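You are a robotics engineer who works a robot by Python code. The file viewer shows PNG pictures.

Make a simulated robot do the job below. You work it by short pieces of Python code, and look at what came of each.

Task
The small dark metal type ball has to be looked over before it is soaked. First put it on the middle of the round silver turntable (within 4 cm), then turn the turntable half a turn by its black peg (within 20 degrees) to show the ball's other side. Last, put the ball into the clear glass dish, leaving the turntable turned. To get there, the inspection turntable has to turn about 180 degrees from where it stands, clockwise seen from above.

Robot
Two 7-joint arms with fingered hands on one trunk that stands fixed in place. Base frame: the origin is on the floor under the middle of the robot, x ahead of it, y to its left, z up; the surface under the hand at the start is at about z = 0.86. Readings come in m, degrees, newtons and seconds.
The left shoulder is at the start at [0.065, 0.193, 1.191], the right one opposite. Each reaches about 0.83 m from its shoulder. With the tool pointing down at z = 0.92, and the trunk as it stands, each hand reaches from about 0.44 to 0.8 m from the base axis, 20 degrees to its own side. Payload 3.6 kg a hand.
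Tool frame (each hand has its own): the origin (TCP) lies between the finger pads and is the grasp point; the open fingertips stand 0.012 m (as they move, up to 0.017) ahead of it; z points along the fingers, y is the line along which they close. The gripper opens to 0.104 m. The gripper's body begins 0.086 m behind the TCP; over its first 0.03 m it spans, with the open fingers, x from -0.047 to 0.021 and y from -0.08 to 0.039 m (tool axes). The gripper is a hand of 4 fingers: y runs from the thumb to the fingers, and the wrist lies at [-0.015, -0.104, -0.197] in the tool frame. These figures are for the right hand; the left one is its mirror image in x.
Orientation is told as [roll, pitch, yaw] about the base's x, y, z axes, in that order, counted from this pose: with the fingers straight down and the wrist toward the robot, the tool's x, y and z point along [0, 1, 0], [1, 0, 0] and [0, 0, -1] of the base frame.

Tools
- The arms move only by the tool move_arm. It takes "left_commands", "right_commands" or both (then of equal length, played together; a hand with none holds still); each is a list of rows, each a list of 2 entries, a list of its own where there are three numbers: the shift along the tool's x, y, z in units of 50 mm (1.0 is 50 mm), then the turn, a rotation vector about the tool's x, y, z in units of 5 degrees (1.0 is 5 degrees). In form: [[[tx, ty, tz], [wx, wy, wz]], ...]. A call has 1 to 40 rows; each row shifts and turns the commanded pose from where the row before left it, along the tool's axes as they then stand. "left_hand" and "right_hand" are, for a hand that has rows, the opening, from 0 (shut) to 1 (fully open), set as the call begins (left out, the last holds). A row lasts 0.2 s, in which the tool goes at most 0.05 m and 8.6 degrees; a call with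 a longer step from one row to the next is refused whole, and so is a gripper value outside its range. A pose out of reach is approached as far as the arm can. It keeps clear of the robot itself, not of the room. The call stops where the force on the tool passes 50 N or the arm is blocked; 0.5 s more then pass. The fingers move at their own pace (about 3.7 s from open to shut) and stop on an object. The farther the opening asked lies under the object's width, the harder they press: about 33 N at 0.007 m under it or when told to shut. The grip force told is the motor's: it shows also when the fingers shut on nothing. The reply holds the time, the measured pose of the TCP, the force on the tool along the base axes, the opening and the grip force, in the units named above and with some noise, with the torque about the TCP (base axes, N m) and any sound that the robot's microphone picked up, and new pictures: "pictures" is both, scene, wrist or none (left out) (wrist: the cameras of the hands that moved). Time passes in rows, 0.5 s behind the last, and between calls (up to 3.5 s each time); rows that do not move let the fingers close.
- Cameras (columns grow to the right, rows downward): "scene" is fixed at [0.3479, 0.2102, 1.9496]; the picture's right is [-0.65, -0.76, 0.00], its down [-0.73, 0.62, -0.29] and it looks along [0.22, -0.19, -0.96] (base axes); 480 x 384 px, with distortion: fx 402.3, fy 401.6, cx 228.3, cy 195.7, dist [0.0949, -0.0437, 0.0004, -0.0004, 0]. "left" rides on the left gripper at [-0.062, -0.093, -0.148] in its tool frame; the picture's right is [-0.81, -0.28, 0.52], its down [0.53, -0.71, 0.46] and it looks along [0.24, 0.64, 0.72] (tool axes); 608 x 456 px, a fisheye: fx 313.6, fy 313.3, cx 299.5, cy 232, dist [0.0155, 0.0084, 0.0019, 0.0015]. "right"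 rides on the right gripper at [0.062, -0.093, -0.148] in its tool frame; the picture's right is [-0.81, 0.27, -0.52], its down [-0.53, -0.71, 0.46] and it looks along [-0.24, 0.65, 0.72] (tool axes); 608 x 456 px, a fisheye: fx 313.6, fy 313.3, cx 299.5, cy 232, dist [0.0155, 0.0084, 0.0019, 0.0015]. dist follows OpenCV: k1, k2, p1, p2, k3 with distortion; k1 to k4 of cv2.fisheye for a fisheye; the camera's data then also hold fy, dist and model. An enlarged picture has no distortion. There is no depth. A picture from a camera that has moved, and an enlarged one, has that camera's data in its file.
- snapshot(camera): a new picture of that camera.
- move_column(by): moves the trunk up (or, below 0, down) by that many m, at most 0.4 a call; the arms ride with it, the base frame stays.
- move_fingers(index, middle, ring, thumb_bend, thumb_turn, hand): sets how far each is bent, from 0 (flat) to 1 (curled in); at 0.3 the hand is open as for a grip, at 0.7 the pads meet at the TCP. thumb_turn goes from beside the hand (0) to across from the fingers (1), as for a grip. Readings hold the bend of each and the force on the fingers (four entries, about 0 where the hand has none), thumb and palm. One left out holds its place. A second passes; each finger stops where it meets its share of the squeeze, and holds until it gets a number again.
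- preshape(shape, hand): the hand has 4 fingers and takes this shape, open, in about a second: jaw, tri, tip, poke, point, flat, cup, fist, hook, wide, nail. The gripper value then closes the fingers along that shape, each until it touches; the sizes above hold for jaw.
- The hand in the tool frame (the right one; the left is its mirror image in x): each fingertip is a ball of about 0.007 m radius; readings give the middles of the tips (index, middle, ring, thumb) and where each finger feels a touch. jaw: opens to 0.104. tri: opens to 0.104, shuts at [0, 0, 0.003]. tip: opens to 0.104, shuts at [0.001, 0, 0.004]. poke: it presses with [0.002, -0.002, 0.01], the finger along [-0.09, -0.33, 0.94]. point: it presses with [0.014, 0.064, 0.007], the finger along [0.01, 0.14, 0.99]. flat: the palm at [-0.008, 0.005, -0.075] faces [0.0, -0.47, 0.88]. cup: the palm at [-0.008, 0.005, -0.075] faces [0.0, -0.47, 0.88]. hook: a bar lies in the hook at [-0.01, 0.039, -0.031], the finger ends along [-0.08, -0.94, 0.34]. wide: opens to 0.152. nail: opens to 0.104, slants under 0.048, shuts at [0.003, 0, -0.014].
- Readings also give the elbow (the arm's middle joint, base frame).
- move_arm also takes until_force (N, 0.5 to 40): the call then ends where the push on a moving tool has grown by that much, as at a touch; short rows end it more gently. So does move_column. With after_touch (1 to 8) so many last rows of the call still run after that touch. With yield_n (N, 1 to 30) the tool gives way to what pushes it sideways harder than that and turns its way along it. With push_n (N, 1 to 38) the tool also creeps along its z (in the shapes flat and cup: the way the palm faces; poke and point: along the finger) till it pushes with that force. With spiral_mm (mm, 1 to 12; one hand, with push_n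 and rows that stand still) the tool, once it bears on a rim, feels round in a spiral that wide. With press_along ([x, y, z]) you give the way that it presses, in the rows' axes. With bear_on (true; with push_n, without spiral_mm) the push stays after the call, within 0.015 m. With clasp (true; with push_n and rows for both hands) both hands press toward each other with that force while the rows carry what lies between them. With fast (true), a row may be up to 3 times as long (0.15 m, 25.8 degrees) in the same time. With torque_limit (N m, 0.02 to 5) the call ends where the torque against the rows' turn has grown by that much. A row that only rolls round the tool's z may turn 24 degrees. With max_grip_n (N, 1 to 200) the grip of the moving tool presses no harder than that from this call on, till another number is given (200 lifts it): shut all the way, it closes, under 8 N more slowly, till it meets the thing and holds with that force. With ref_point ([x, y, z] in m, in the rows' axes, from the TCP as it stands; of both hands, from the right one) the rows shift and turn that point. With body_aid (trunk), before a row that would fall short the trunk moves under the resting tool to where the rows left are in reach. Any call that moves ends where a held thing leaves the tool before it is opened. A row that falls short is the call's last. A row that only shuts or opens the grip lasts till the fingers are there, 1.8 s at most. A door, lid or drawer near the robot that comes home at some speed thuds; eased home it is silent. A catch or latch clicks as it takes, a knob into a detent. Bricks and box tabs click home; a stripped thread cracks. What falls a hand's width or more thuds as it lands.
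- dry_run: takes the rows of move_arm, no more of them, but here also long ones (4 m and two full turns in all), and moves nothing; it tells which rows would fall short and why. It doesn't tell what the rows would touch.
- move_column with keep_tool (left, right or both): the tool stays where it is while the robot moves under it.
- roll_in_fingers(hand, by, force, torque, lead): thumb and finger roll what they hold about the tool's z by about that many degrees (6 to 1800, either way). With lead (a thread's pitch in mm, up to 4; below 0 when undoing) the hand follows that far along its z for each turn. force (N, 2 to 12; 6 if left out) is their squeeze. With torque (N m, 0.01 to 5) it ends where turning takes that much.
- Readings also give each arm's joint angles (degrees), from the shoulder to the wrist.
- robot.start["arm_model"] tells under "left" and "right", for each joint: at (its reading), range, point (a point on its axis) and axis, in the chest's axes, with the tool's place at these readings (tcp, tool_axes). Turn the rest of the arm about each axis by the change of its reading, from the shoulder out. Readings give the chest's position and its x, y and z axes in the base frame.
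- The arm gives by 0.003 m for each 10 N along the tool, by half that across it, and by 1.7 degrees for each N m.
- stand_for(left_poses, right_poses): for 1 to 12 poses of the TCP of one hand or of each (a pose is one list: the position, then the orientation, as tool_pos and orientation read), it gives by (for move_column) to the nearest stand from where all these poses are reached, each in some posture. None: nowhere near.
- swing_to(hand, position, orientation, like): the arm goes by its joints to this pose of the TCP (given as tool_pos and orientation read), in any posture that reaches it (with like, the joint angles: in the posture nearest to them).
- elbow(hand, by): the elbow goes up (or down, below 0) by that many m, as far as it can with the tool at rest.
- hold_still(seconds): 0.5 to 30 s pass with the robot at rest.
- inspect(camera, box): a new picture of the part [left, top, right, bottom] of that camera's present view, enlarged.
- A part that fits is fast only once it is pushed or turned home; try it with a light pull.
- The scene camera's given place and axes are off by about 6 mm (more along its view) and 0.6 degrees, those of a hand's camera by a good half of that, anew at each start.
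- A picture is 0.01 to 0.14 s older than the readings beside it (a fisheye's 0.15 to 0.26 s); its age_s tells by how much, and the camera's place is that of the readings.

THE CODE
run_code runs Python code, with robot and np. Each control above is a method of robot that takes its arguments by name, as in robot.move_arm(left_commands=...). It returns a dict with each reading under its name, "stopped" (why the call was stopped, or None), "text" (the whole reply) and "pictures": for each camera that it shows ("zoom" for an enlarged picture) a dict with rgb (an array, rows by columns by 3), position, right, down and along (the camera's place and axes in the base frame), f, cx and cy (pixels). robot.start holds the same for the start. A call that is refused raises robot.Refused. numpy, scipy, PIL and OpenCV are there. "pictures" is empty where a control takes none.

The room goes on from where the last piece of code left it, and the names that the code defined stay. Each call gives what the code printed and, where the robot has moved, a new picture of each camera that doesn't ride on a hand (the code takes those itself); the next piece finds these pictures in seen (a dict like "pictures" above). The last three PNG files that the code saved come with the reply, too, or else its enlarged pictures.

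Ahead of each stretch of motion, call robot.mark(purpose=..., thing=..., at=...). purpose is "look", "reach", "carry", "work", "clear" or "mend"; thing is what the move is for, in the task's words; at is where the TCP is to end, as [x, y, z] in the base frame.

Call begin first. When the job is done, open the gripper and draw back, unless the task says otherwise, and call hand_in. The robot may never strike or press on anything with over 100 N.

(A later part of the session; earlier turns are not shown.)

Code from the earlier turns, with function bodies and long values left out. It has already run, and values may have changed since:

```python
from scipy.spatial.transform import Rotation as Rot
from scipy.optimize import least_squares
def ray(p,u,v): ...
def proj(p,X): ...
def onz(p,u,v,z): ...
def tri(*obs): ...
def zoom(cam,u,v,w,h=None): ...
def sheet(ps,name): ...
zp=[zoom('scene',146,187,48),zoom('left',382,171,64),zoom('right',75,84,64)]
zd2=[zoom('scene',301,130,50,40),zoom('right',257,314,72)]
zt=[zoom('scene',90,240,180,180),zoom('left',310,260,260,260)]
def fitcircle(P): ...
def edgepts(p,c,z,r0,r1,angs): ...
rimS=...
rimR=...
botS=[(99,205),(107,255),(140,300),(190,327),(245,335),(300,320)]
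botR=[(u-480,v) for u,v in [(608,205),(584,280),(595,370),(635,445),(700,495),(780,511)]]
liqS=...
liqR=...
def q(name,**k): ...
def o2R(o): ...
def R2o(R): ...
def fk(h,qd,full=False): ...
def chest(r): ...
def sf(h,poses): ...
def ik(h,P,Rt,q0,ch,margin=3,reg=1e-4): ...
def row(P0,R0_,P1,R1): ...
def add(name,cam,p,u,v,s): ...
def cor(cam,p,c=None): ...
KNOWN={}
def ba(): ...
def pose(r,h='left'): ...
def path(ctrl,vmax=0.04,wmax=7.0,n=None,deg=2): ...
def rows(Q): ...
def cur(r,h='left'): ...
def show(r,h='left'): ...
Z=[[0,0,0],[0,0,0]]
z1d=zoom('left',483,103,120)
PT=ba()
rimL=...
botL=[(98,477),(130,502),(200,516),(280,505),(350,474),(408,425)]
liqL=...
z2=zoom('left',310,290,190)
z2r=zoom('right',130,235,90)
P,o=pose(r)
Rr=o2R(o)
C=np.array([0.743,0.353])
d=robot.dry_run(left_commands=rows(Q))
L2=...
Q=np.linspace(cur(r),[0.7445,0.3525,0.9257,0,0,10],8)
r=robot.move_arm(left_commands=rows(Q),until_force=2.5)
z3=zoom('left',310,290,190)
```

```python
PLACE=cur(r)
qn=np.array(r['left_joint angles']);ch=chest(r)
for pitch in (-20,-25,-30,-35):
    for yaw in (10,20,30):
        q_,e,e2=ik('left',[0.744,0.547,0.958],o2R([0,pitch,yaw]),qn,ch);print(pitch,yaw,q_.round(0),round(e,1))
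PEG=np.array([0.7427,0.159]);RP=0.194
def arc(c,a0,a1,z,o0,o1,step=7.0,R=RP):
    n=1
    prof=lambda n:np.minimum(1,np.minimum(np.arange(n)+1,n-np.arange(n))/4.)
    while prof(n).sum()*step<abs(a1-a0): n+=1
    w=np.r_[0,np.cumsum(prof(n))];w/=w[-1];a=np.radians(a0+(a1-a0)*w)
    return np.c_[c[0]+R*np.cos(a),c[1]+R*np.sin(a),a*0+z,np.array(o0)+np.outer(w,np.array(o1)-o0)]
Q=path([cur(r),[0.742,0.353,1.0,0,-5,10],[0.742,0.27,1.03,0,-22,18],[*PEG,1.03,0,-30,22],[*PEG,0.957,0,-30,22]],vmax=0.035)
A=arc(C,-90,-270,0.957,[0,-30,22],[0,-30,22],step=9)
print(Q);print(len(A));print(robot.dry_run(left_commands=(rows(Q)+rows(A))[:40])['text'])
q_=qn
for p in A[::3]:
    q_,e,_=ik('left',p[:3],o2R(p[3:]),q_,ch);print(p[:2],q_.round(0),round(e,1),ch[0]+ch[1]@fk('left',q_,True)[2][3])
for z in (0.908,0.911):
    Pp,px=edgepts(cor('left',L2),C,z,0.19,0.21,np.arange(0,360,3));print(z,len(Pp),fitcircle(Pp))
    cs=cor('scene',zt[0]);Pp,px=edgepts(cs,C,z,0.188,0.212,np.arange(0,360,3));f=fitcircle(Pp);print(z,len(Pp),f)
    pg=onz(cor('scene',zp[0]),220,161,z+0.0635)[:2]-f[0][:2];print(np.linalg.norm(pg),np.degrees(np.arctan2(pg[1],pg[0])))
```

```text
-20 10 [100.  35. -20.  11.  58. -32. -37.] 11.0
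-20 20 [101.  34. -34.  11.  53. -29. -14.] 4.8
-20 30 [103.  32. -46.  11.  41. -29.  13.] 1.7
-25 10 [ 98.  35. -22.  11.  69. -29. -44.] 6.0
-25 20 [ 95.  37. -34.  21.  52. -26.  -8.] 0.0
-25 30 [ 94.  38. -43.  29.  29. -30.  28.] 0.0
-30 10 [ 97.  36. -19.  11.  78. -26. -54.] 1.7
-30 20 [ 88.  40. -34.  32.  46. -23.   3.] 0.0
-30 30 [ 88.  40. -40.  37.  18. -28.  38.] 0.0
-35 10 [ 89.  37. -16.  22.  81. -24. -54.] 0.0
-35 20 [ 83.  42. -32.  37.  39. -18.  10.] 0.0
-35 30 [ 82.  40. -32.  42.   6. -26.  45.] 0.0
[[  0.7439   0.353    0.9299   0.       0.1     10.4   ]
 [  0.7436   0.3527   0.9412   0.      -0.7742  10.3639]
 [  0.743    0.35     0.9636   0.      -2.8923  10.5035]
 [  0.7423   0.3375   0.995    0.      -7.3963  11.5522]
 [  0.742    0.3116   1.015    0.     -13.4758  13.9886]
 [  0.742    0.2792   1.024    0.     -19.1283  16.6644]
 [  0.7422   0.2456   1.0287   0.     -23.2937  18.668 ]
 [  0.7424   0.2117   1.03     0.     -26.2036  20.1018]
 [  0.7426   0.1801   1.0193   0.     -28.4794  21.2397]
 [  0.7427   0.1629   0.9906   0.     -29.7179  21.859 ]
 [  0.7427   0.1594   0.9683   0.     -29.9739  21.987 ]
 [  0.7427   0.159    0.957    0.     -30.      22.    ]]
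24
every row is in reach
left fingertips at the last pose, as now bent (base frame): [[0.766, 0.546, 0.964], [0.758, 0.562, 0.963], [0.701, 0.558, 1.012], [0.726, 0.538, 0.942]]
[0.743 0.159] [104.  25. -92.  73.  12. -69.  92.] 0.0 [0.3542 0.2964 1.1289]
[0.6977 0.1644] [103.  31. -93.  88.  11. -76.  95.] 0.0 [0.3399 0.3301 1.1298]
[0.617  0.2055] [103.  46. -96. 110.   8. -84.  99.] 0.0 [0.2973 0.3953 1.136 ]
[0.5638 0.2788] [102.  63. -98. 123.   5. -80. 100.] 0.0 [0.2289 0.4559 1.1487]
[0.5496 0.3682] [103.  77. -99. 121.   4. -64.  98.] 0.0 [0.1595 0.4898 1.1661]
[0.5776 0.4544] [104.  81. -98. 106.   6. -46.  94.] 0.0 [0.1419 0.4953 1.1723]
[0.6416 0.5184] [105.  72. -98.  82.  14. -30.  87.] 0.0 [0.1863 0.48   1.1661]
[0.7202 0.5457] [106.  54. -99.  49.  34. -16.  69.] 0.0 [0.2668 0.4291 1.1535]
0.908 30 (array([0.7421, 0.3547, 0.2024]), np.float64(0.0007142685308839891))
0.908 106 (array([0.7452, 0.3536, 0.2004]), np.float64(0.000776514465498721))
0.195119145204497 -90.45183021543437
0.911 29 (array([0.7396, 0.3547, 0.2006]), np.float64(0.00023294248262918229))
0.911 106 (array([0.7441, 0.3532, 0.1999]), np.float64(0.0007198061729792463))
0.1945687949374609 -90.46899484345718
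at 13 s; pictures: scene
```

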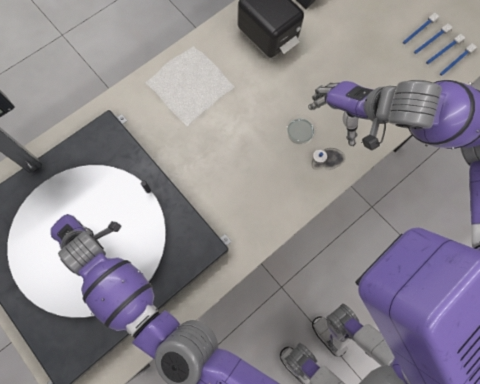

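```python
OP=[0,-28,27]
Q=path([cur(r),[0.742,0.353,1.0,0,-5,11],[0.742,0.27,1.03,0,-21,21],[*PEG,1.035,*OP],[*PEG,0.958,*OP]],vmax=0.035)
A=arc(C,-90,-270,0.958,OP,OP,step=9)
d=robot.dry_run(left_commands=(rows(Q)+rows(A))[:40]);print(d['text'])
assert d['text'].startswith('every')
robot.mark(purpose='clear',thing='type ball',at=[0.744,0.353,0.93])
r=robot.move_arm(left_commands=[Z],left_hand=0.5);print(r['left_opening'],r['left_finger forces'])
assert r['left_opening']>0.045
robot.mark(purpose='reach',thing='black peg of the turntable',at=[0.7427,0.159,0.958])
r=robot.move_arm(left_commands=rows(Q));show(r)
z4=zoom('left',310,290,190);z4r=zoom('right',65,80,110);z4s=zoom('scene',105,220,140,112)
sheet([z4,z4r,z4s],'z.png')
P,o=pose(r);Rr=o2R(o)
print(proj(cor('left',z4),[PT['pegtop'],PT['pegbot']]))
```

```text
every row is in reach
left fingertips at the last pose, as now bent (base frame): [[0.766, 0.547, 0.964], [0.757, 0.563, 0.963], [0.701, 0.555, 1.014], [0.726, 0.537, 0.944]]
0.0506 [0.0, 0.2, 0.0, 0.1, 0.0, 0.0]
stopped None clock 17.4
   left_tool_pos [0.7407, 0.1595, 0.9596]
   left_orientation [-0.2, -28.0, 26.7]
   left_ft_force [0.1, -0.1, 0.5]
   left_torque [-0.03, 0.0, -0.01]
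   left_opening 0.0511
   left_grasp_force 0.1
   left_shape tri
   left_bend [0.5, 0.5, 0.95, 0.5, 1.0]
   left_finger forces [0.1, 0.0, 0.1, 0.0, 0.1, 0.0]
   left_fingertips [[-0.0094, 0.0334, 0.0032], [0.0085, 0.0323, 0.0037], [0.0244, -0.007, -0.0562], [-0.0003, -0.0344, 0.0031]]
   left_joint angles [88.4, 18.6, -61.2, 70.2, -2.7, -74.8, 74.2]
   left_elbow [0.3403, 0.2668, 1.0634]
   left joints allow a turn about the tool's z of [110.0, -50.0]
   chest position [0.0478, -0.0005, 1.2017]
z.png [(608, 608, 3), (608, 608, 3), (384, 480, 3)]
[[233.561  209.2832]
 [407.3899 410.6838]]
at 17 s; pictures: scene, z.png
```

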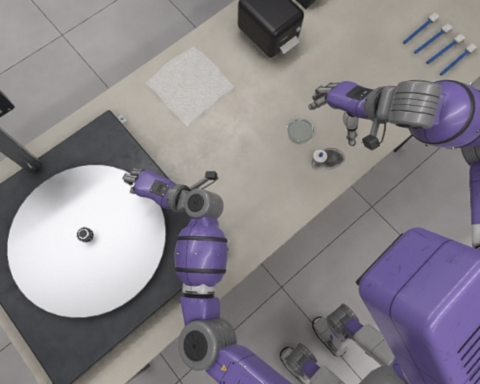

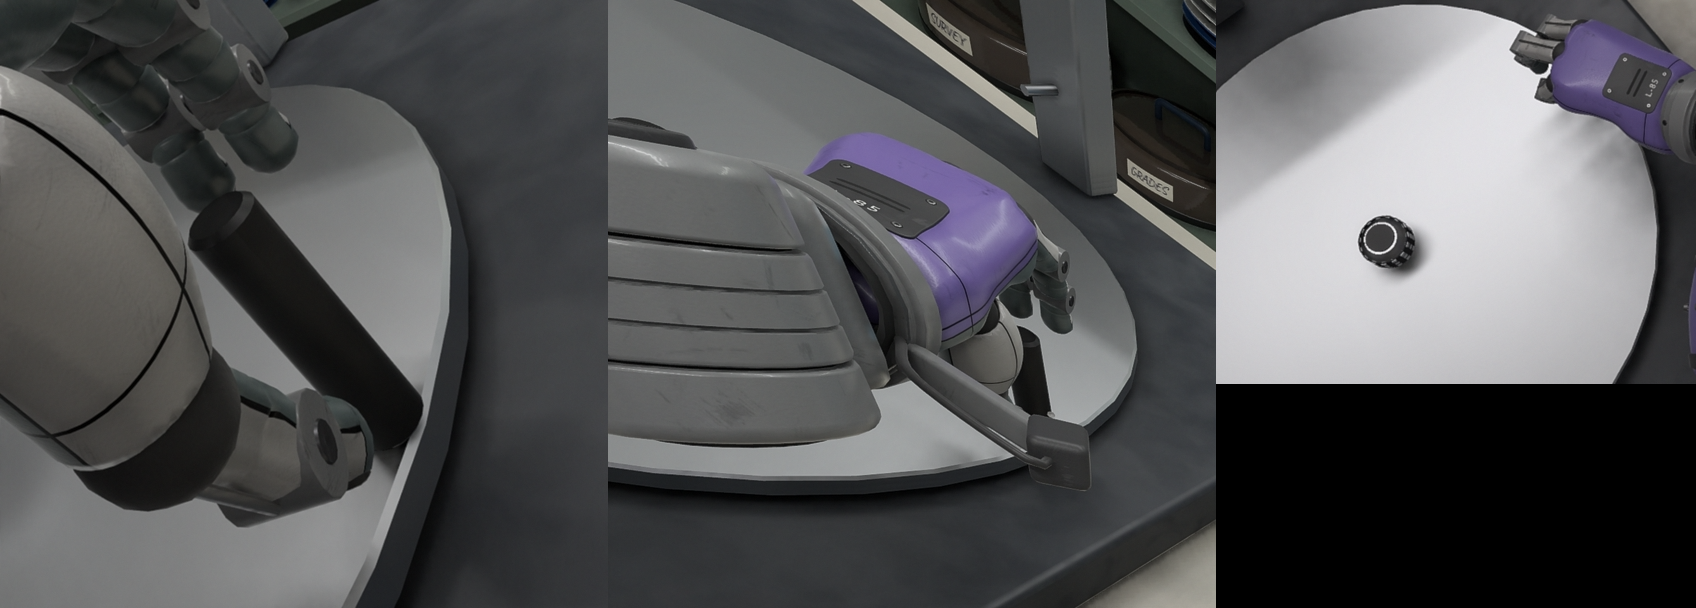

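```python
print('right pred',proj(cor('right',z4r),[PT['pegtop'],PT['pegbot']])+[608,0])
add('pegtop','left',z4,220,220,2);add('pegbot','left',z4,392,417,4)
tips=P+np.array(r['left_fingertips'])@Rr.T
add('idx2','left',z4,265,139,3);add('idx2','right',z4r,1058-608,322,3);KNOWN['idx2']=(tips[0],0.0008)
bc=PLACE[:3]+o2R(PLACE[3:])@np.array([-0.001,-0.001,-0.011])
add('ball2','scene',z4s,1380-1216,239,1);KNOWN['ball2']=(bc,np.array([.001,.001,.003]))
PT=ba()
for z in (PT['pegbot'][2],):
    Pp,px=edgepts(cor('left',L2),C,z,0.19,0.21,np.arange(0,360,3));print(z,len(Pp),fitcircle(Pp))
    Pp,px=edgepts(cor('left',zt[1]),C,z,0.19,0.21,np.arange(0,360,3));print(z,len(Pp),fitcircle(Pp))
    cs=cor('scene',zt[0]);Pp,px=edgepts(cs,C,z,0.188,0.212,np.arange(0,360,3));f=fitcircle(Pp);print(z,len(Pp),f)
    pg=onz(cor('scene',zp[0]),220,161,z+0.0635)[:2]-f[0][:2];print(np.linalg.norm(pg),np.degrees(np.arctan2(pg[1],pg[0])))
print('peg in tool',Rr.T@(np.r_[PT['pegtop'][:2],P[2]-0.003]-P))
```

```text
right pred [[1019.7317  334.0424]
 [1037.9114  432.0692]]
scene [ 0.0005 -0.0004 -0.0039 -0.0023  0.0027  0.002 ]
left [-0.      0.0002  0.0023 -0.0099  0.0027  0.0073]
right [-0.      0.0012 -0.0044 -0.0043 -0.0015  0.0036]
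ball [ 0.6101 -0.0762  0.8862] [0.001  0.0006 0.0015]
ball2 [0.7427 0.3522 0.94  ] [0.0009 0.0008 0.0024]
bottle [ 0.5173 -0.2885  0.8803] [0.0009 0.0014 0.002 ]
corner [1.0163 0.0935 0.8927] [0.0034 0.0015 0.003 ]
idx [ 0.6413 -0.1006  0.9248] [0.0007 0.0006 0.0007]
idx2 [0.7718 0.1652 0.9717] [0.0007 0.0007 0.0006]
mid [ 0.6492 -0.0843  0.9253] [0.0007 0.0006 0.0007]
pegbot [0.7392 0.1578 0.914 ] [0.0009 0.0008 0.0012]
pegtop [0.7391 0.1574 0.9765] [0.0007 0.0007 0.0008]
screw [0.5085 0.0782 0.865 ] [0.0011 0.001  0.0024]
t1 [ 0.8491 -0.0567  0.8563] [0.0027 0.0014 0.003 ]
t2 [ 0.8616 -0.2557  0.8502] [0.003  0.0017 0.0025]
chi2 51.619051019958235 46
0.9139773877084644 24 (array([0.7368, 0.3523, 0.1991]), np.float64(0.00016105896897321173))
0.9139773877084644 64 (array([0.7384, 0.3514, 0.1979]), np.float64(0.0006163659701879894))
0.9139773877084644 108 (array([0.7398, 0.3507, 0.1986]), np.float64(0.0012629752190024652))
0.19328678993371207 -90.3368370501494
peg in tool [-0.0012 -0.0035  0.0015]
at 17 s; pictures: none, as the robot has not moved
```

```python
o_,d_=ray(zp[2],1410-1088,236);print('peg top as at start',proj(z4r,o_+d_*.55)+[608,0])
robot.mark(purpose='reach',thing='black peg of the turntable',at=[0.741,0.159,0.959])
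r=robot.move_arm(left_commands=[Z],left_hand=0.0,max_grip_n=8);show(r)
z5=zoom('left',310,290,190);z5r=zoom('right',78,84,50)
sheet([z5,z5r],'z.png')
P,o=pose(r);Rr=o2R(o);print(P+np.array(r['left_fingertips'])@Rr.T)
```

```text
peg top as at start [[1019.9259  333.9904]]
stopped None clock 19.7
   left_tool_pos [0.7407, 0.1598, 0.9595]
   left_orientation [-0.2, -27.9, 26.7]
   left_ft_force [0.1, -0.4, -0.5]
   left_mean force [0.0, -0.05, -0.06]
   left_torque [-0.06, 0.08, 0.04]
   left_opening 0.0097
   left_grasp_force 5.1
   left_shape tri
   left_bend [0.66, 0.7, 0.99, 0.63, 1.0]
   left_finger forces [4.0, 1.6, 0.0, 0.1, 5.2, 0.0]
   left_fingertips [[-0.0095, 0.0107, 0.0038], [0.0074, 0.0063, 0.0036], [0.0248, -0.0066, -0.0615], [-0.0001, -0.0173, 0.0028]]
   left_touch [[-0.0068, 0.0072, 0.0021], [0.0042, 0.0025, 0.0012], None, [-0.001, -0.0114, 0.0055]]
   left_joint angles [88.4, 18.6, -61.2, 70.1, -2.5, -74.8, 74.1]
   left_elbow [0.3403, 0.2668, 1.0634]
   left joints allow a turn about the tool's z of [110.0, -50.0]
   chest position [0.048, -0.0005, 1.2017]
z.png [(608, 608, 3), (608, 608, 3)]
[[0.755  0.1563 0.9612]
 [0.7439 0.1697 0.9592]
 [0.6986 0.1666 1.0107]
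 [0.7283 0.1534 0.9489]]
at 20 s; pictures: scene, z.png
```

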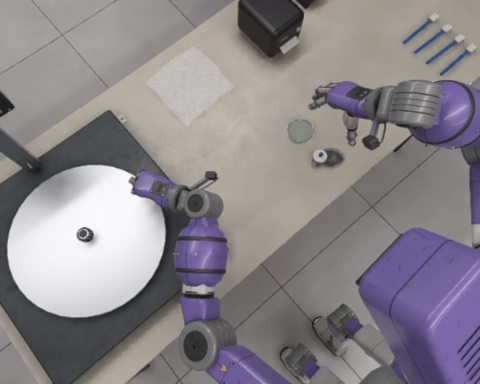

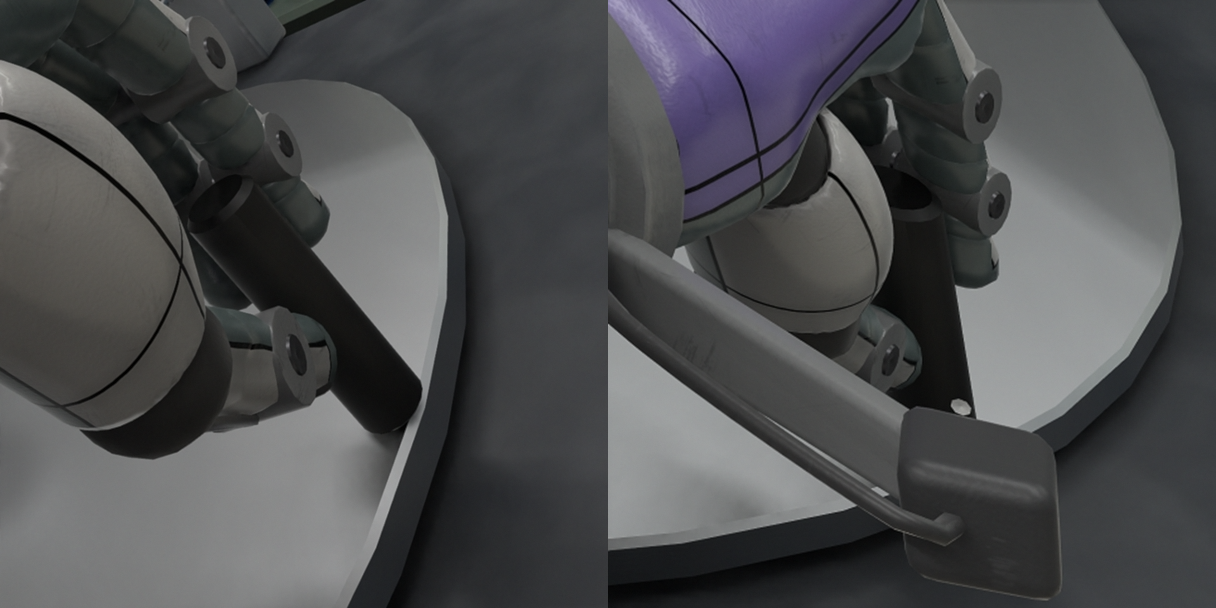

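```python
C=np.array([0.7398,0.3508]);pg=np.array([0.7415,0.1562]);CT=C+(P[:2]-pg)
RP=np.linalg.norm(pg-C);a0=np.degrees(np.arctan2(*(pg-C)[::-1]));print(RP,a0,CT)
robot.mark(purpose='work',thing='turntable, by its black peg',at=[float(CT[0]+0.001),float(CT[1]+RP),0.959])
A=arc(CT,a0,-150,0.9595,o,o,step=6,R=RP)
r=robot.move_arm(left_commands=rows(A));show(r);print(A[-1])
z5=zoom('left',310,290,190);z5s=zoom('scene',90,240,180,180)
sheet([z5,z5s],'z.png')
def pegfromtips(r):
    P,o=pose(r);T=(P+np.array(r['left_fingertips'])@o2R(o).T)[[0,1,3],:2]
    c=np.linalg.solve(2*(T[1:]-T[0]),(T[1:]**2).sum(1)-(T[0]**2).sum());return c,np.linalg.norm(T[0]-c)
c,_=pegfromtips(r);print(c,_,np.linalg.norm(c-C),np.degrees(np.arctan2(*(c-C)[::-1])))
```

```text
0.1946074253465165 -89.49948433963387 [0.739  0.3544]
stopped None clock 22.9
   left_tool_pos [0.5735, 0.2571, 0.9591]
   left_orientation [0.0, -27.7, 26.6]
   left_ft_force [3.0, 1.0, 0.7]
   left_torque [0.05, 0.18, -0.02]
   left_opening 0.0074
   left_grasp_force 8.0
   left_shape tri
   left_bend [0.65, 0.72, 1.0, 0.64, 1.0]
   left_finger forces [8.3, 0.0, 0.0, 0.0, 6.4, 0.0]
   left_fingertips [[-0.0092, 0.0106, 0.0046], [0.0086, 0.0023, 0.002], [0.0269, -0.004, -0.0661], [-0.0002, -0.0139, 0.002]]
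   left_touch [[-0.0105, 0.0166, -0.0154], None, None, [-0.0039, -0.0098, 0.0044]]
   left_joint angles [70.9, 50.6, -56.0, 119.8, 0.4, -89.9, 79.1]
   left_elbow [0.2319, 0.4196, 1.0478]
   left joints allow a turn about the tool's z of [260.0, -130.0]
   chest position [0.0483, -0.0002, 1.2014]
[  0.5705   0.2571   0.9595  -0.2    -27.9     26.7   ]
z.png [(608, 608, 3), (384, 480, 3)]
[0.5756 0.2542] 0.012367380687336487 0.19055189602099487 -149.53452227786204
at 23 s; pictures: scene, z.png
```

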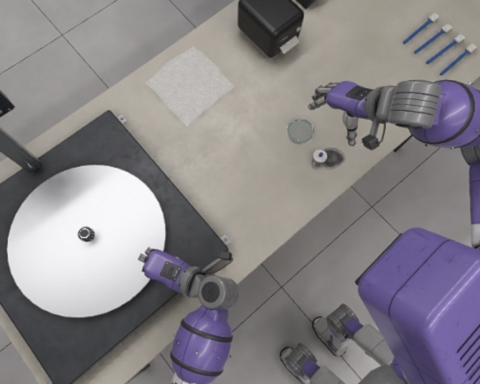

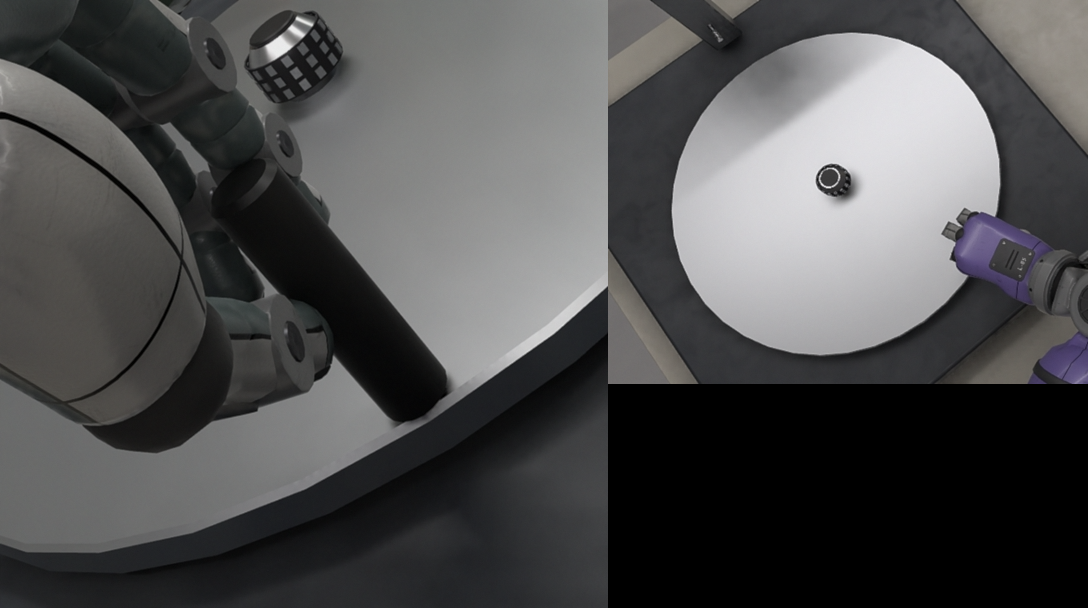

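```python
P,o=pose(r);Rr=o2R(o)
b1=onz(cor('scene',z4s),164,239,0.942)[:2];b2=onz(cor('scene',z5s),829-608,176,0.942)[:2]
M=Rot.from_euler('z',-59,degrees=True).as_matrix()[:2,:2];print(b1,b2,'centre',np.linalg.solve(np.eye(2)-M,b2-M@b1))
print('peg by cam',onz(cor('left',z5),241,184,0.975),onz(cor('left',z5),416,393,0.912))
pg=np.array([0.5765,0.2495])
robot.mark(purpose='mend',thing='black peg of the turntable',at=[0.576,0.25,0.957])
Q=np.linspace(cur(r),[0.5762,0.2502,0.9591,*o],3)
r=robot.move_arm(left_commands=[Z]+rows(Q),left_hand=0.2);show(r)
r=robot.move_arm(left_commands=[Z],left_hand=0.1,max_grip_n=25);show(r)
z6=zoom('left',310,290,190);sheet([z6],'z.png');print(pegfromtips(r))
```

```text
[0.7417 0.3521] [0.7435 0.3478] centre [0.7388 0.3483]
peg by cam [0.5814 0.2556 0.975 ] [0.5778 0.2531 0.912 ]
stopped None clock 24.8
   left_tool_pos [0.5751, 0.2492, 0.9582]
   left_orientation [-0.3, -28.0, 26.7]
   left_ft_force [-0.4, 0.2, -0.6]
   left_torque [-0.03, 0.02, 0.02]
   left_opening 0.0184
   left_grasp_force 0.1
   left_shape tri
   left_bend [0.62, 0.62, 0.95, 0.63, 1.0]
   left_finger forces [0.1, 0.1, 0.0, 0.0, 0.2, 0.0]
   left_fingertips [[-0.0098, 0.0169, 0.0039], [0.009, 0.0172, 0.003], [0.0253, -0.0071, -0.055], [0.0003, -0.0183, 0.004]]
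   left_joint angles [71.1, 49.1, -56.4, 119.3, -0.5, -90.6, 79.0]
   left_elbow [0.2345, 0.4127, 1.0428]
   left joints allow a turn about the tool's z of [260.0, -120.0]
   chest position [0.0478, -0.0004, 1.2014]
stopped None clock 25.9
   left_tool_pos [0.5722, 0.2477, 0.9582]
   left_orientation [-0.1, -27.7, 26.6]
   left_ft_force [-2.5, -1.6, -0.5]
   left_mean force [-1.78, -0.57, 0.2]
   left_torque [0.02, 0.06, 0.03]
   left_opening 0.0132
   left_grasp_force 9.0
   left_shape tri
   left_bend [0.66, 0.67, 0.98, 0.65, 1.0]
   left_finger forces [2.6, 1.0, 0.1, 0.0, 6.1, 0.0]
   left_fingertips [[-0.0095, 0.0117, 0.0045], [0.0094, 0.0123, 0.0033], [0.0248, -0.0059, -0.0601], [0.0005, -0.0144, 0.003]]
   left_touch [[-0.006, 0.0079, 0.001], [0.0047, 0.0079, 0.0001], None, [-0.0002, -0.0095, 0.0054]]
   left_joint angles [71.1, 49.0, -56.5, 119.3, -0.5, -90.7, 79.0]
   left_elbow [0.2345, 0.4127, 1.0428]
   left joints allow a turn about the tool's z of [260.0, -120.0]
   chest position [0.0477, -0.0006, 1.2014]
z.png [(608, 608, 3)]
(array([0.5744, 0.2487]), np.float64(0.013778025460829714))
at 26 s; pictures: scene, z.png
```

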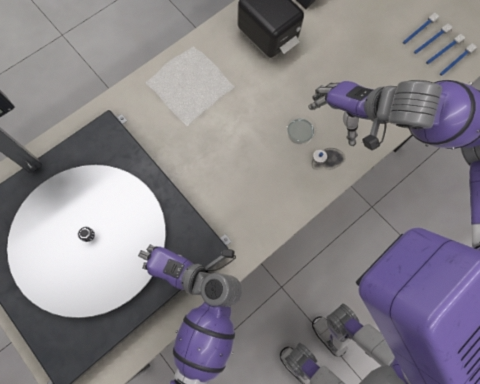

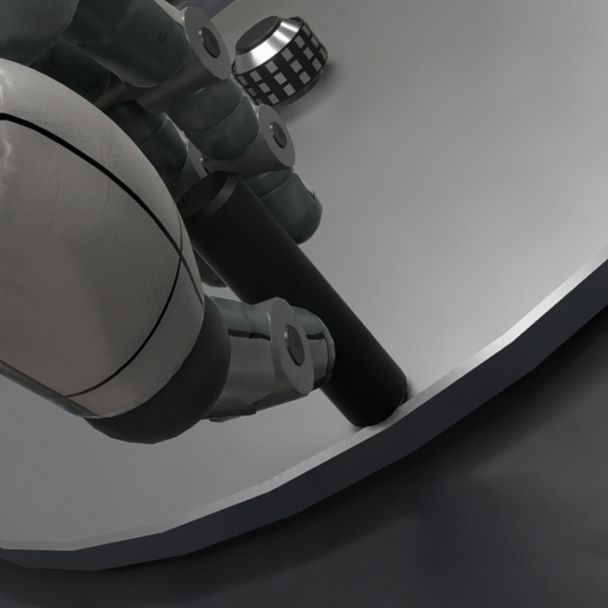

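```python
C=np.array([0.740,0.3505]);RP=0.1945;P,o=pose(r)
robot.mark(purpose='work',thing='turntable, by its black peg',at=[0.740,0.545,0.958])
A=arc(C,-148.4,-210,P[2],o,o,step=6,R=RP)
r=robot.move_arm(left_commands=rows(A));show(r);print(A[-1])
c,rad=pegfromtips(r);print(c,rad,np.linalg.norm(c-C),np.degrees(np.arctan2(*(c-C)[::-1])))
t=r.get('left_touch') or [None]*4
good=r['stopped'] is None and t[3] is not None and abs(t[3][0])<0.002 and np.linalg.norm(r['left_ft_force'])<8
if good:
    A=arc(C,-210,-270.4,P[2],o,o,step=6,R=RP)
    r=robot.move_arm(left_commands=rows(A));show(r);print(A[-1])
    c,rad=pegfromtips(r);print(c,rad,np.linalg.norm(c-C),np.degrees(np.arctan2(*(c-C)[::-1])))
z7=zoom('left',310,290,190);z7s=zoom('scene',90,240,180,180)
sheet([z7,z7s],'z.png')
```

```text
stopped None clock 29.2
   left_tool_pos [0.5697, 0.4494, 0.9587]
   left_orientation [0.0, -27.7, 26.6]
   left_ft_force [-4.4, 1.9, 0.1]
   left_torque [0.04, 0.13, -0.05]
   left_opening 0.0127
   left_grasp_force 10.3
   left_shape tri
   left_bend [0.65, 0.69, 1.0, 0.66, 1.0]
   left_finger forces [4.6, 0.4, 0.1, 0.0, 8.4, 0.0]
   left_fingertips [[-0.008, 0.0124, 0.0037], [0.009, 0.0104, 0.0017], [0.0245, -0.0044, -0.0643], [0.0013, -0.0126, 0.0027]]
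   left_touch [[-0.0067, 0.0089, 0.002], None, None, [0.0005, -0.0096, 0.005]]
   left_joint angles [64.2, 77.1, -50.8, 108.6, 11.8, -55.3, 81.9]
   left_elbow [0.1347, 0.4897, 1.1306]
   left joints allow a turn about the tool's z of [30.0, -130.0]
   chest position [0.0469, 0.0004, 1.2016]
[  0.5716   0.4477   0.9582  -0.1    -27.7     26.6   ]
[0.5723 0.4496] 0.012498146209338265 0.19485463238459258 149.41348463965943
stopped None clock 32.5
   left_tool_pos [0.7412, 0.545, 0.9599]
   left_orientation [-0.4, -28.1, 27.0]
   left_ft_force [-0.6, -0.9, -3.0]
   left_torque [0.02, 0.13, -0.06]
   left_opening 0.0127
   left_grasp_force 11.2
   left_shape tri
   left_bend [0.65, 0.69, 1.0, 0.66, 1.0]
   left_finger forces [8.5, 1.7, 0.0, 0.1, 10.1, 0.1]
   left_fingertips [[-0.0089, 0.0143, 0.0038], [0.009, 0.0104, 0.0017], [0.0251, -0.0039, -0.0636], [0.0003, -0.0134, 0.002]]
   left_touch [[-0.0069, 0.0097, 0.0026], [0.0037, 0.0067, 0.0007], None, [-0.0013, -0.0079, 0.0053]]
   left_joint angles [92.2, 44.0, -53.9, 37.5, 32.8, -26.9, 36.1]
   left_elbow [0.2925, 0.3922, 1.1082]
   left joints allow a turn about the tool's z of [0.0, -40.0]
   chest position [0.0477, 0.0006, 1.202]
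[  0.7414   0.545    0.9582  -0.1    -27.7     26.6   ]
[0.7445 0.544 ] 0.01360441501465737 0.19358809137041666 88.67864477633353
z.png [(608, 608, 3), (384, 480, 3)]
at 33 s; pictures: scene, z.png
```

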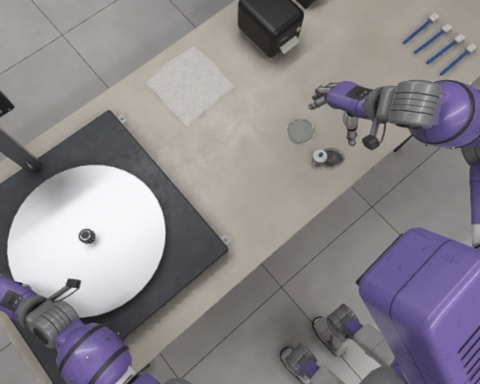

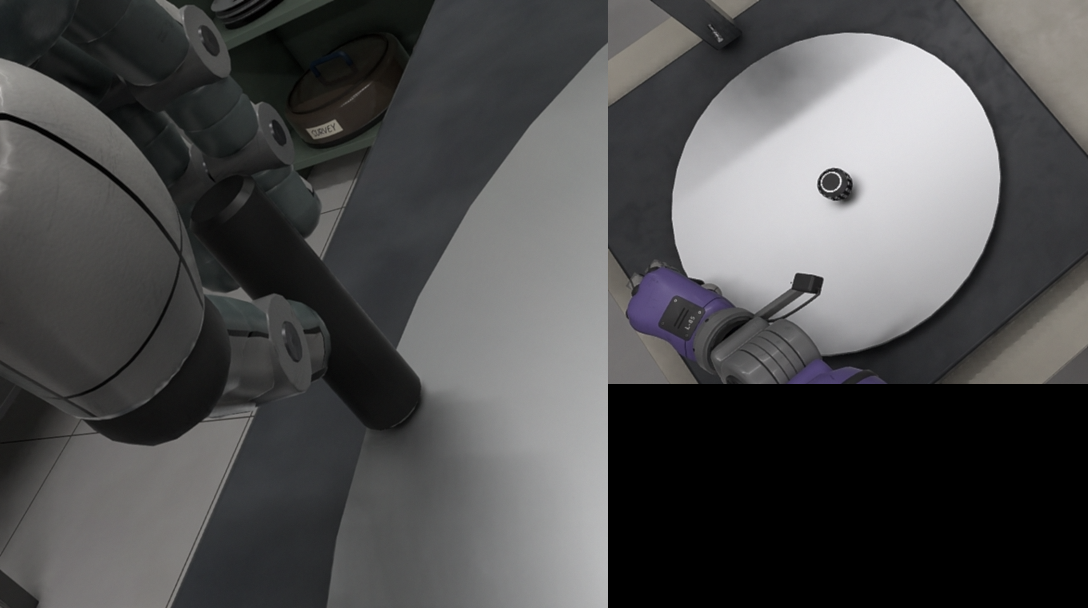

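```python
Pp,Rp=np.array([0.7407,0.1595,0.9596]),o2R([-0.2,-28.0,26.7])
for n,a_,b_ in (('thumbIP',(293,354),(891-608,361)),('idxDIP',(284,142),(996-608,203)),('idxPIP',(212,51),(985-608,107))):
    X,e=tri((cor('left',z4),*a_),(cor('right',z5r),*b_));print(n,Rp.T@(X-Pp),e)
Pg,Rg=np.array([0.6124,-0.0758,0.8739]),o2R([0.3,0,-24.8])
def onx(p,u,v,x,P,R):
    o_,d_=ray(cor('left',p),u,v);o_=R.T@(o_-P);d_=R.T@d_;return o_+d_*(x-o_[0])/d_[0]
for x in (-0.006,-0.008,-0.010): print(x,'IP',onx(z2,309,393,x,Pg,Rg),'DIP',onx(z2,269,107,x-0.009,Pg,Rg),'PIP',onx(z2,200,22,x-0.0095,Pg,Rg))
b3=onz(cor('scene',z7s),832-608,181,0.942)[:2];print('ball',b1,b3,(b1+b3)/2)
cd=cor('left',z1d)
for nm,a_,b_,c_,zs in (('rim',rimL,rimS,rimR,(0.882,0.885,.888)),('bot',botL,botS,botR,(.85,.853,.856)),('liq',liqL,liqS,liqR,(.862,.865,.868))):
    for z in zs: print(nm,z,fitcircle([onz(cd,*q,z) for q in a_])[0],fitcircle([onz(cor('scene',zd2[0]),*q,z) for q in b_])[0],fitcircle([onz(cor('right',zd2[1]),*q,z) for q in c_])[0])
ch=chest(r);print(r['trunk travel left (down, up)'])
q0=np.array([95,-18,-85,40,45,-25,32.])
for by in (0,-0.06,-0.12):
    c2=(ch[0]+[0,0,by],ch[1])
    for roll in (-20,-10,0,10,20):
        out=[]
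        for pitch in (-10,-15,-20,-25):
            best=min((ik('left',[0.616,-0.303,0.885],o2R([roll,pitch,yaw]),q0,c2,margin=1)[1],yaw) for yaw in range(-90,1,10))
            out.append((pitch,round(best[0]),best[1]))
        print(by,roll,out)
```

```text
thumbIP [-0.0135 -0.0355 -0.0333] [0.0007, 0.0007]
idxDIP [-0.0191  0.0123 -0.0166] [0.0002, 0.0002]
idxPIP [-0.0205  0.0204 -0.0391] [0.0003, 0.0003]
-0.006 IP [-0.006  -0.0329 -0.0163] DIP [-0.015   0.0305 -0.0081] PIP [-0.0155  0.04   -0.0303]
-0.008 IP [-0.008  -0.035  -0.0211] DIP [-0.017   0.0252 -0.0141] PIP [-0.0175  0.0342 -0.0354]
-0.01 IP [-0.01   -0.0371 -0.0258] DIP [-0.019   0.0199 -0.0201] PIP [-0.0195  0.0285 -0.0405]
ball [0.7417 0.3521] [0.7362 0.3485] [0.739  0.3503]
rim 0.882 [ 0.6143 -0.3042  0.0431] [ 0.6142 -0.3027  0.0427] [ 0.6172 -0.3022  0.043 ]
rim 0.885 [ 0.6125 -0.301   0.0425] [ 0.6134 -0.3013  0.0426] [ 0.6158 -0.3013  0.0427]
rim 0.888 [ 0.6108 -0.2977  0.0418] [ 0.6127 -0.2998  0.0425] [ 0.6144 -0.3004  0.0424]
bot 0.85 [ 0.612  -0.299   0.0399] [ 0.6147 -0.3028  0.0409] [ 0.6152 -0.3023  0.0419]
bot 0.853 [ 0.6105 -0.2963  0.0394] [ 0.614  -0.3014  0.0408] [ 0.6139 -0.3014  0.0416]
bot 0.856 [ 0.609  -0.2935  0.0389] [ 0.6132 -0.3     0.0407] [ 0.6126 -0.3006  0.0413]
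liq 0.862 [ 0.6144 -0.3043  0.0387] [ 0.6146 -0.3039  0.0388] [ 0.616  -0.3026  0.0396]
liq 0.865 [ 0.6128 -0.3013  0.0381] [ 0.6139 -0.3024  0.0386] [ 0.6147 -0.3017  0.0393]
liq 0.868 [ 0.6112 -0.2983  0.0376] [ 0.6132 -0.301   0.0385] [ 0.6133 -0.3008  0.039 ]
[-0.424, 0.112]
0 -20 [(-10, 9, -20), (-15, 4, -20), (-20, 0, -30), (-25, 0, -20)]
0 -10 [(-10, 15, -30), (-15, 9, -30), (-20, 3, -30), (-25, 0, -30)]
0 0 [(-10, 18, -40), (-15, 12, -50), (-20, 5, -50), (-25, 0, -50)]
0 10 [(-10, 18, -60), (-15, 11, -60), (-20, 5, -60), (-25, 0, -50)]
0 20 [(-10, 14, -70), (-15, 8, -70), (-20, 2, -70), (-25, 0, -60)]
-0.06 -20 [(-10, 2, -20), (-15, 0, -30), (-20, 0, -30), (-25, 0, -20)]
-0.06 -10 [(-10, 9, -30), (-15, 2, -30), (-20, 0, -40), (-25, 0, -30)]
-0.06 0 [(-10, 12, -50), (-15, 5, -50), (-20, 0, -40), (-25, 0, -40)]
-0.06 10 [(-10, 11, -60), (-15, 4, -60), (-20, 0, -60), (-25, 0, -70)]
-0.06 20 [(-10, 8, -70), (-15, 1, -70), (-20, 0, -80), (-25, 0, -80)]
-0.12 -20 [(-10, 0, -20), (-15, 0, -40), (-20, 0, -20), (-25, 0, -10)]
-0.12 -10 [(-10, 6, -30), (-15, 0, -40), (-20, 0, -40), (-25, 0, -20)]
-0.12 0 [(-10, 9, -50), (-15, 2, -50), (-20, 0, -50), (-25, 0, -60)]
-0.12 10 [(-10, 9, -60), (-15, 2, -60), (-20, 0, -70), (-25, 0, -70)]
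-0.12 20 [(-10, 5, -70), (-15, 0, -70), (-20, 0, -80), (-25, 0, -90)]
at 33 s; pictures: none, as the robot has not moved
```

```python
OG=[-14,-7,27];GP=np.array([-0.0005,-0.0015,0.0035])
G=np.array([0.737,0.349,0.9255])-o2R(OG)@GP;print(G)
P,o=pose(r)
Q=path([cur(r),[P[0],P[1],1.025,*o],[G[0],G[1]+0.015,1.03,*OG],[G[0],G[1]+0.004,0.968,*OG]],vmax=0.035)
d=robot.dry_run(left_commands=rows(np.vstack([Q,[*G,*OG]])));print(d['text']);print(Q)
assert d['text'].startswith('every')
robot.mark(purpose='clear',thing='black peg of the turntable',at=[0.741,0.545,0.96])
r=robot.move_arm(left_commands=[Z],left_hand=0.55);print(r['left_opening'],r['left_finger forces'],r['left_tool_pos'])
assert r['left_opening']>0.045
robot.mark(purpose='reach',thing='type ball',at=[float(x) for x in G])
Q=path([cur(r),[P[0],P[1],1.025,*o],[G[0],G[1]+0.015,1.03,*OG],[G[0],G[1]+0.004,0.968,*OG]],vmax=0.035)
r=robot.move_arm(left_commands=rows(Q));show(r)
z8=zoom('left',320,290,190);z8s=zoom('scene',90,240,180,180);z8r=zoom('right',30,50,60)
sheet([z8,z8s,z8r],'z.png')
print(proj(cor('left',z8),[0.737,0.349,0.9405]))
```

```text
[0.7374 0.3507 0.9289]
every row is in reach
left fingertips at the last pose, as now bent (base frame): [[0.753, 0.349, 0.929], [0.742, 0.364, 0.926], [0.709, 0.382, 0.984], [0.725, 0.346, 0.925]]
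[[  0.7412   0.545    0.9599  -0.4    -28.1     27.    ]
 [  0.7412   0.5443   0.9706  -0.4496 -28.0231  27.    ]
 [  0.7411   0.5382   0.9909  -0.9127 -27.3046  27.    ]
 [  0.7406   0.5162   1.0136  -2.5848 -24.7104  27.    ]
 [  0.7399   0.4861   1.0243  -4.8644 -21.1737  27.    ]
 [  0.7393   0.4543   1.0275  -7.28   -17.4259  27.    ]
 [  0.7386   0.4223   1.0259  -9.671  -13.7163  27.    ]
 [  0.738    0.3916   1.0172 -11.8734 -10.2993  27.    ]
 [  0.7375   0.3668   0.9974 -13.4794  -7.8077  27.    ]
 [  0.7374   0.3572   0.9784 -13.9477  -7.0811  27.    ]
 [  0.7374   0.3547   0.968  -14.      -7.      27.    ]]
0.0567 [0.1, 0.1, 0.0, 0.0, 0.0, 0.0] [0.7408, 0.5452, 0.9622]
stopped None clock 36.7
   left_tool_pos [0.7362, 0.3566, 0.9659]
   left_orientation [-14.0, -6.8, 26.9]
   left_ft_force [-0.1, 0.3, 0.4]
   left_torque [-0.05, -0.01, 0.0]
   left_opening 0.0564
   left_grasp_force 0.0
   left_shape tri
   left_bend [0.48, 0.48, 0.95, 0.49, 1.0]
   left_finger forces [0.1, 0.1, 0.0, 0.1, 0.0, 0.1]
   left_fingertips [[-0.0086, 0.0347, 0.004], [0.0094, 0.0354, 0.0041], [0.0249, -0.0069, -0.0553], [0.0003, -0.0372, 0.0032]]
   left_joint angles [95.2, 40.5, -55.9, 56.5, 47.4, -54.8, 45.3]
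   left_elbow [0.3082, 0.3776, 1.114]
   left joints allow a turn about the tool's z of [40.0, -50.0]
   chest position [0.0483, -0.0002, 1.1993]
z.png [(608, 608, 3), (384, 480, 3), (608, 608, 3)]
[[306.6299 330.4646]]
at 37 s; pictures: scene, z.png
```

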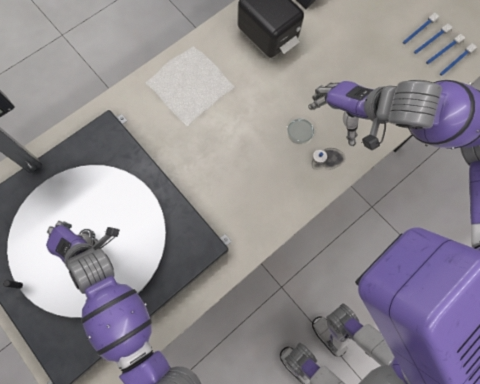

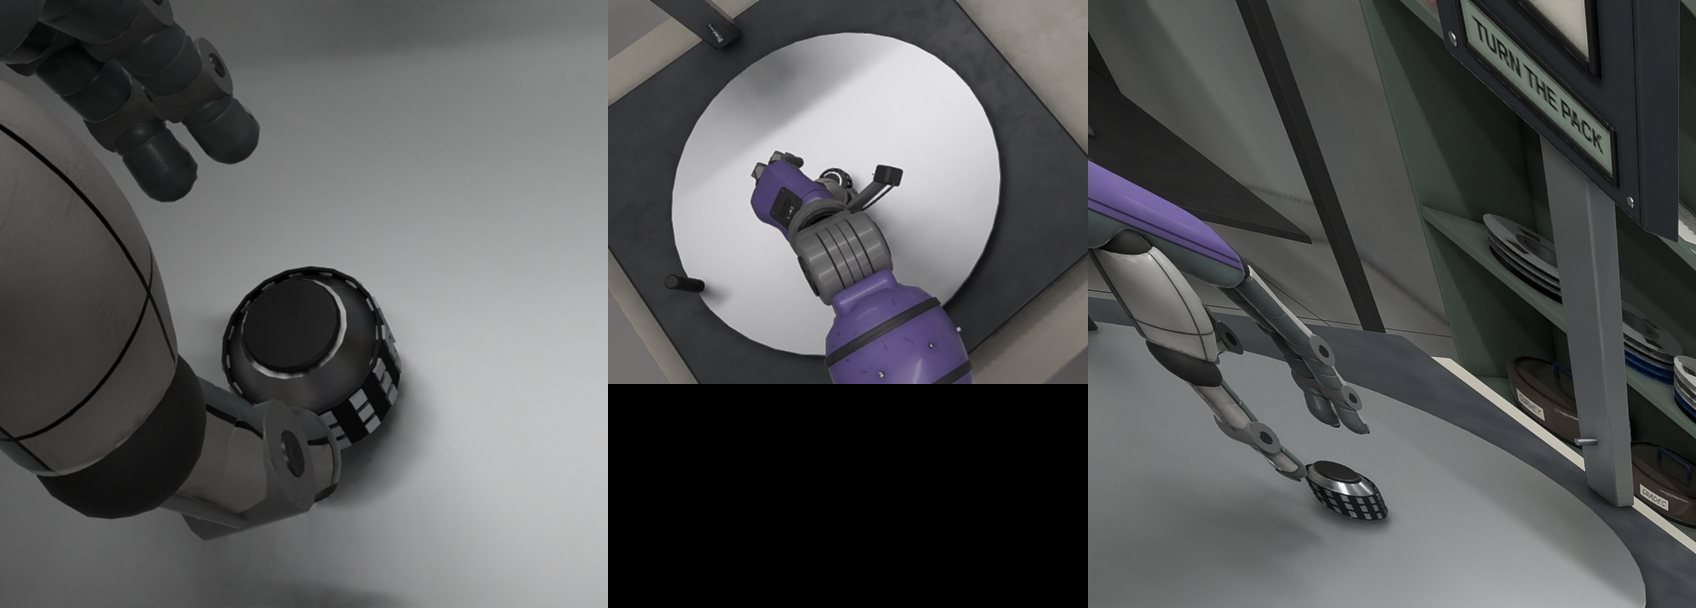

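```python
P,o=pose(r);Rr=o2R(o);tips=P+np.array(r['left_fingertips'])@Rr.T
cl,cr=cor('left',z8),cor('right',z8r)
print(proj(cl,tips[[0,1,3]]),proj(cr,tips[[0,1,3]])+[1088,0])
Xi=tri((cl,226,131),(cr,1355-1088,424));Xm=tri((cl,163,169),(cr,1324-1088,416));Xb=tri((cl,291,322),(cr,1333-1088,472))
print(Xi[0]-tips[0],Xm[0]-tips[1],Xb)
for z in (0.938,0.9405,0.943): print(onz(cl,291,322,z),onz(cr,1333-1088,472,z))
print('thumb IP',Rr.T@(tri((cl,292,453),(cr,1265-1088,437))[0]-P))
print('first grip ball top',[onx(z2,238,253,x,Pg,Rg) for x in (-0.002,-0.001,0,0.001)])
cs=cor('scene',z8s);p1=onz(cs,671-608,282,0.976)[:2];p0=onz(cor('scene',zp[0]),220,161,0.976)[:2]
an=lambda p:np.degrees(np.arctan2(*(p-C)[::-1]));print(p0,p1,an(p0),an(p1),(an(p0)-an(p1))%360)
```

```text
[[231.2666 133.5138]
 [168.2923 172.4254]
 [301.5973 454.2217]] [[1349.0479  417.2162]
 [1318.5188  408.0933]
 [1284.1264  459.3591]]
[ 0.0064  0.0057 -0.0077] [ 0.007   0.0077 -0.0094] (array([0.7384, 0.3539, 0.9387]), [0.0014, 0.0014])
[0.7403 0.3539 0.938 ] [0.7374 0.3546 0.938 ]
[0.739  0.3529 0.9405] [0.7352 0.351  0.9405]
[0.7377 0.3519 0.943 ] [0.733  0.3474 0.943 ]
thumb IP [-0.0051 -0.0422 -0.0132]
first grip ball top [array([-0.002 , -0.0031, -0.0172]), array([-0.001 , -0.0016, -0.0151]), array([ 0.    , -0.0001, -0.0129]), array([ 0.001 ,  0.0014, -0.0107])]
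[0.7393 0.1574] [0.7447 0.5446] -90.20934012600831 88.60668944369675 181.18397043029495
at 37 s; pictures: none, as the robot has not moved
```

```python
print(tri((cl,296,325),(cr,1327-1088,464)))
up8=[(222,345),(235,303),(268,275),(310,265),(350,276),(378,305),(387,345),(374,385),(340,408)]
lo8=[(398,345),(404,375),(396,405),(375,431),(345,448)]
def fitR(Pts,R):
    Pts=np.array(Pts)[:,:2];return least_squares(lambda q:np.linalg.norm(Pts-q,axis=1)-R,[0.737,0.35]).x
for z in (0.937,0.934,0.931): print(z,fitcircle([onz(cl,u+5,v+3,z) for u,v in up8])[0])
for z in (0.922,0.919,0.916): print(z,fitR([onz(cl,u+5,v+3,z) for u,v in lo8],0.018))
for z in (0.94,0.943): print(onz(cl,296,325,z))
```

```text
(array([0.7337, 0.349 , 0.9477]), [0.0008, 0.0008])
0.937 [0.7358 0.3502 0.0191]
0.934 [0.7373 0.3513 0.0194]
0.931 [0.7388 0.3524 0.0197]
0.922 [0.7349 0.3483]
0.919 [0.7362 0.349 ]
0.916 [0.7374 0.3497]
[0.7385 0.3518 0.94  ]
[0.737  0.3507 0.943 ]
at 37 s; pictures: none, as the robot has not moved
```

```python
G=np.array([0.7362,0.3513,0.9318])
robot.mark(purpose='reach',thing='type ball',at=[float(x) for x in G])
r=robot.move_arm(left_commands=rows(path([cur(r),[*G,*OG]],vmax=0.015)));show(r)
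z9=zoom('left',310,290,190);z9r=zoom('right',28,56,30)
sheet([z9,z9r],'z.png')
P,o=pose(r);Rr=o2R(o);tips=P+np.array(r['left_fingertips'])@Rr.T;print(tips)
cl,cr=cor('left',z9),cor('right',z9r)
print(proj(cl,tips[[0,1,3]]),proj(cr,tips[[0,1,3]])+[608,0])
```

```text
stopped None clock 38.0
   left_tool_pos [0.7364, 0.3507, 0.933]
   left_orientation [-13.8, -7.3, 26.8]
   left_ft_force [0.3, -0.4, 0.4]
   left_torque [-0.02, 0.02, 0.0]
   left_opening 0.0564
   left_grasp_force 0.0
   left_shape tri
   left_bend [0.48, 0.48, 0.95, 0.49, 1.0]
   left_finger forces [0.0, 0.1, 0.0, 0.0, 0.8, 0.0]
   left_fingertips [[-0.0086, 0.0347, 0.004], [0.0094, 0.0354, 0.0041], [0.0249, -0.0069, -0.0553], [-0.0007, -0.0361, 0.0032]]
   left_touch [None, None, None, [0.006, -0.039, 0.0112]]
   left_joint angles [92.1, 39.1, -56.0, 55.1, 45.1, -51.1, 46.7]
   left_elbow [0.3079, 0.3721, 1.0993]
   left joints allow a turn about the tool's z of [40.0, -50.0]
   chest position [0.0481, -0.0001, 1.1993]
z.png [(608, 608, 3), (608, 608, 3)]
[[0.7715 0.358  0.9356]
 [0.7648 0.3742 0.9313]
 [0.708  0.3782 0.9795]
 [0.7054 0.3334 0.9255]]
[[260.1897 135.7934]
 [196.8848 174.9468]
 [332.4437 451.5103]] [[720.8561  56.523 ]
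 [592.5606  20.4355]
 [470.392  257.6299]]
at 38 s; pictures: scene, z.png
```

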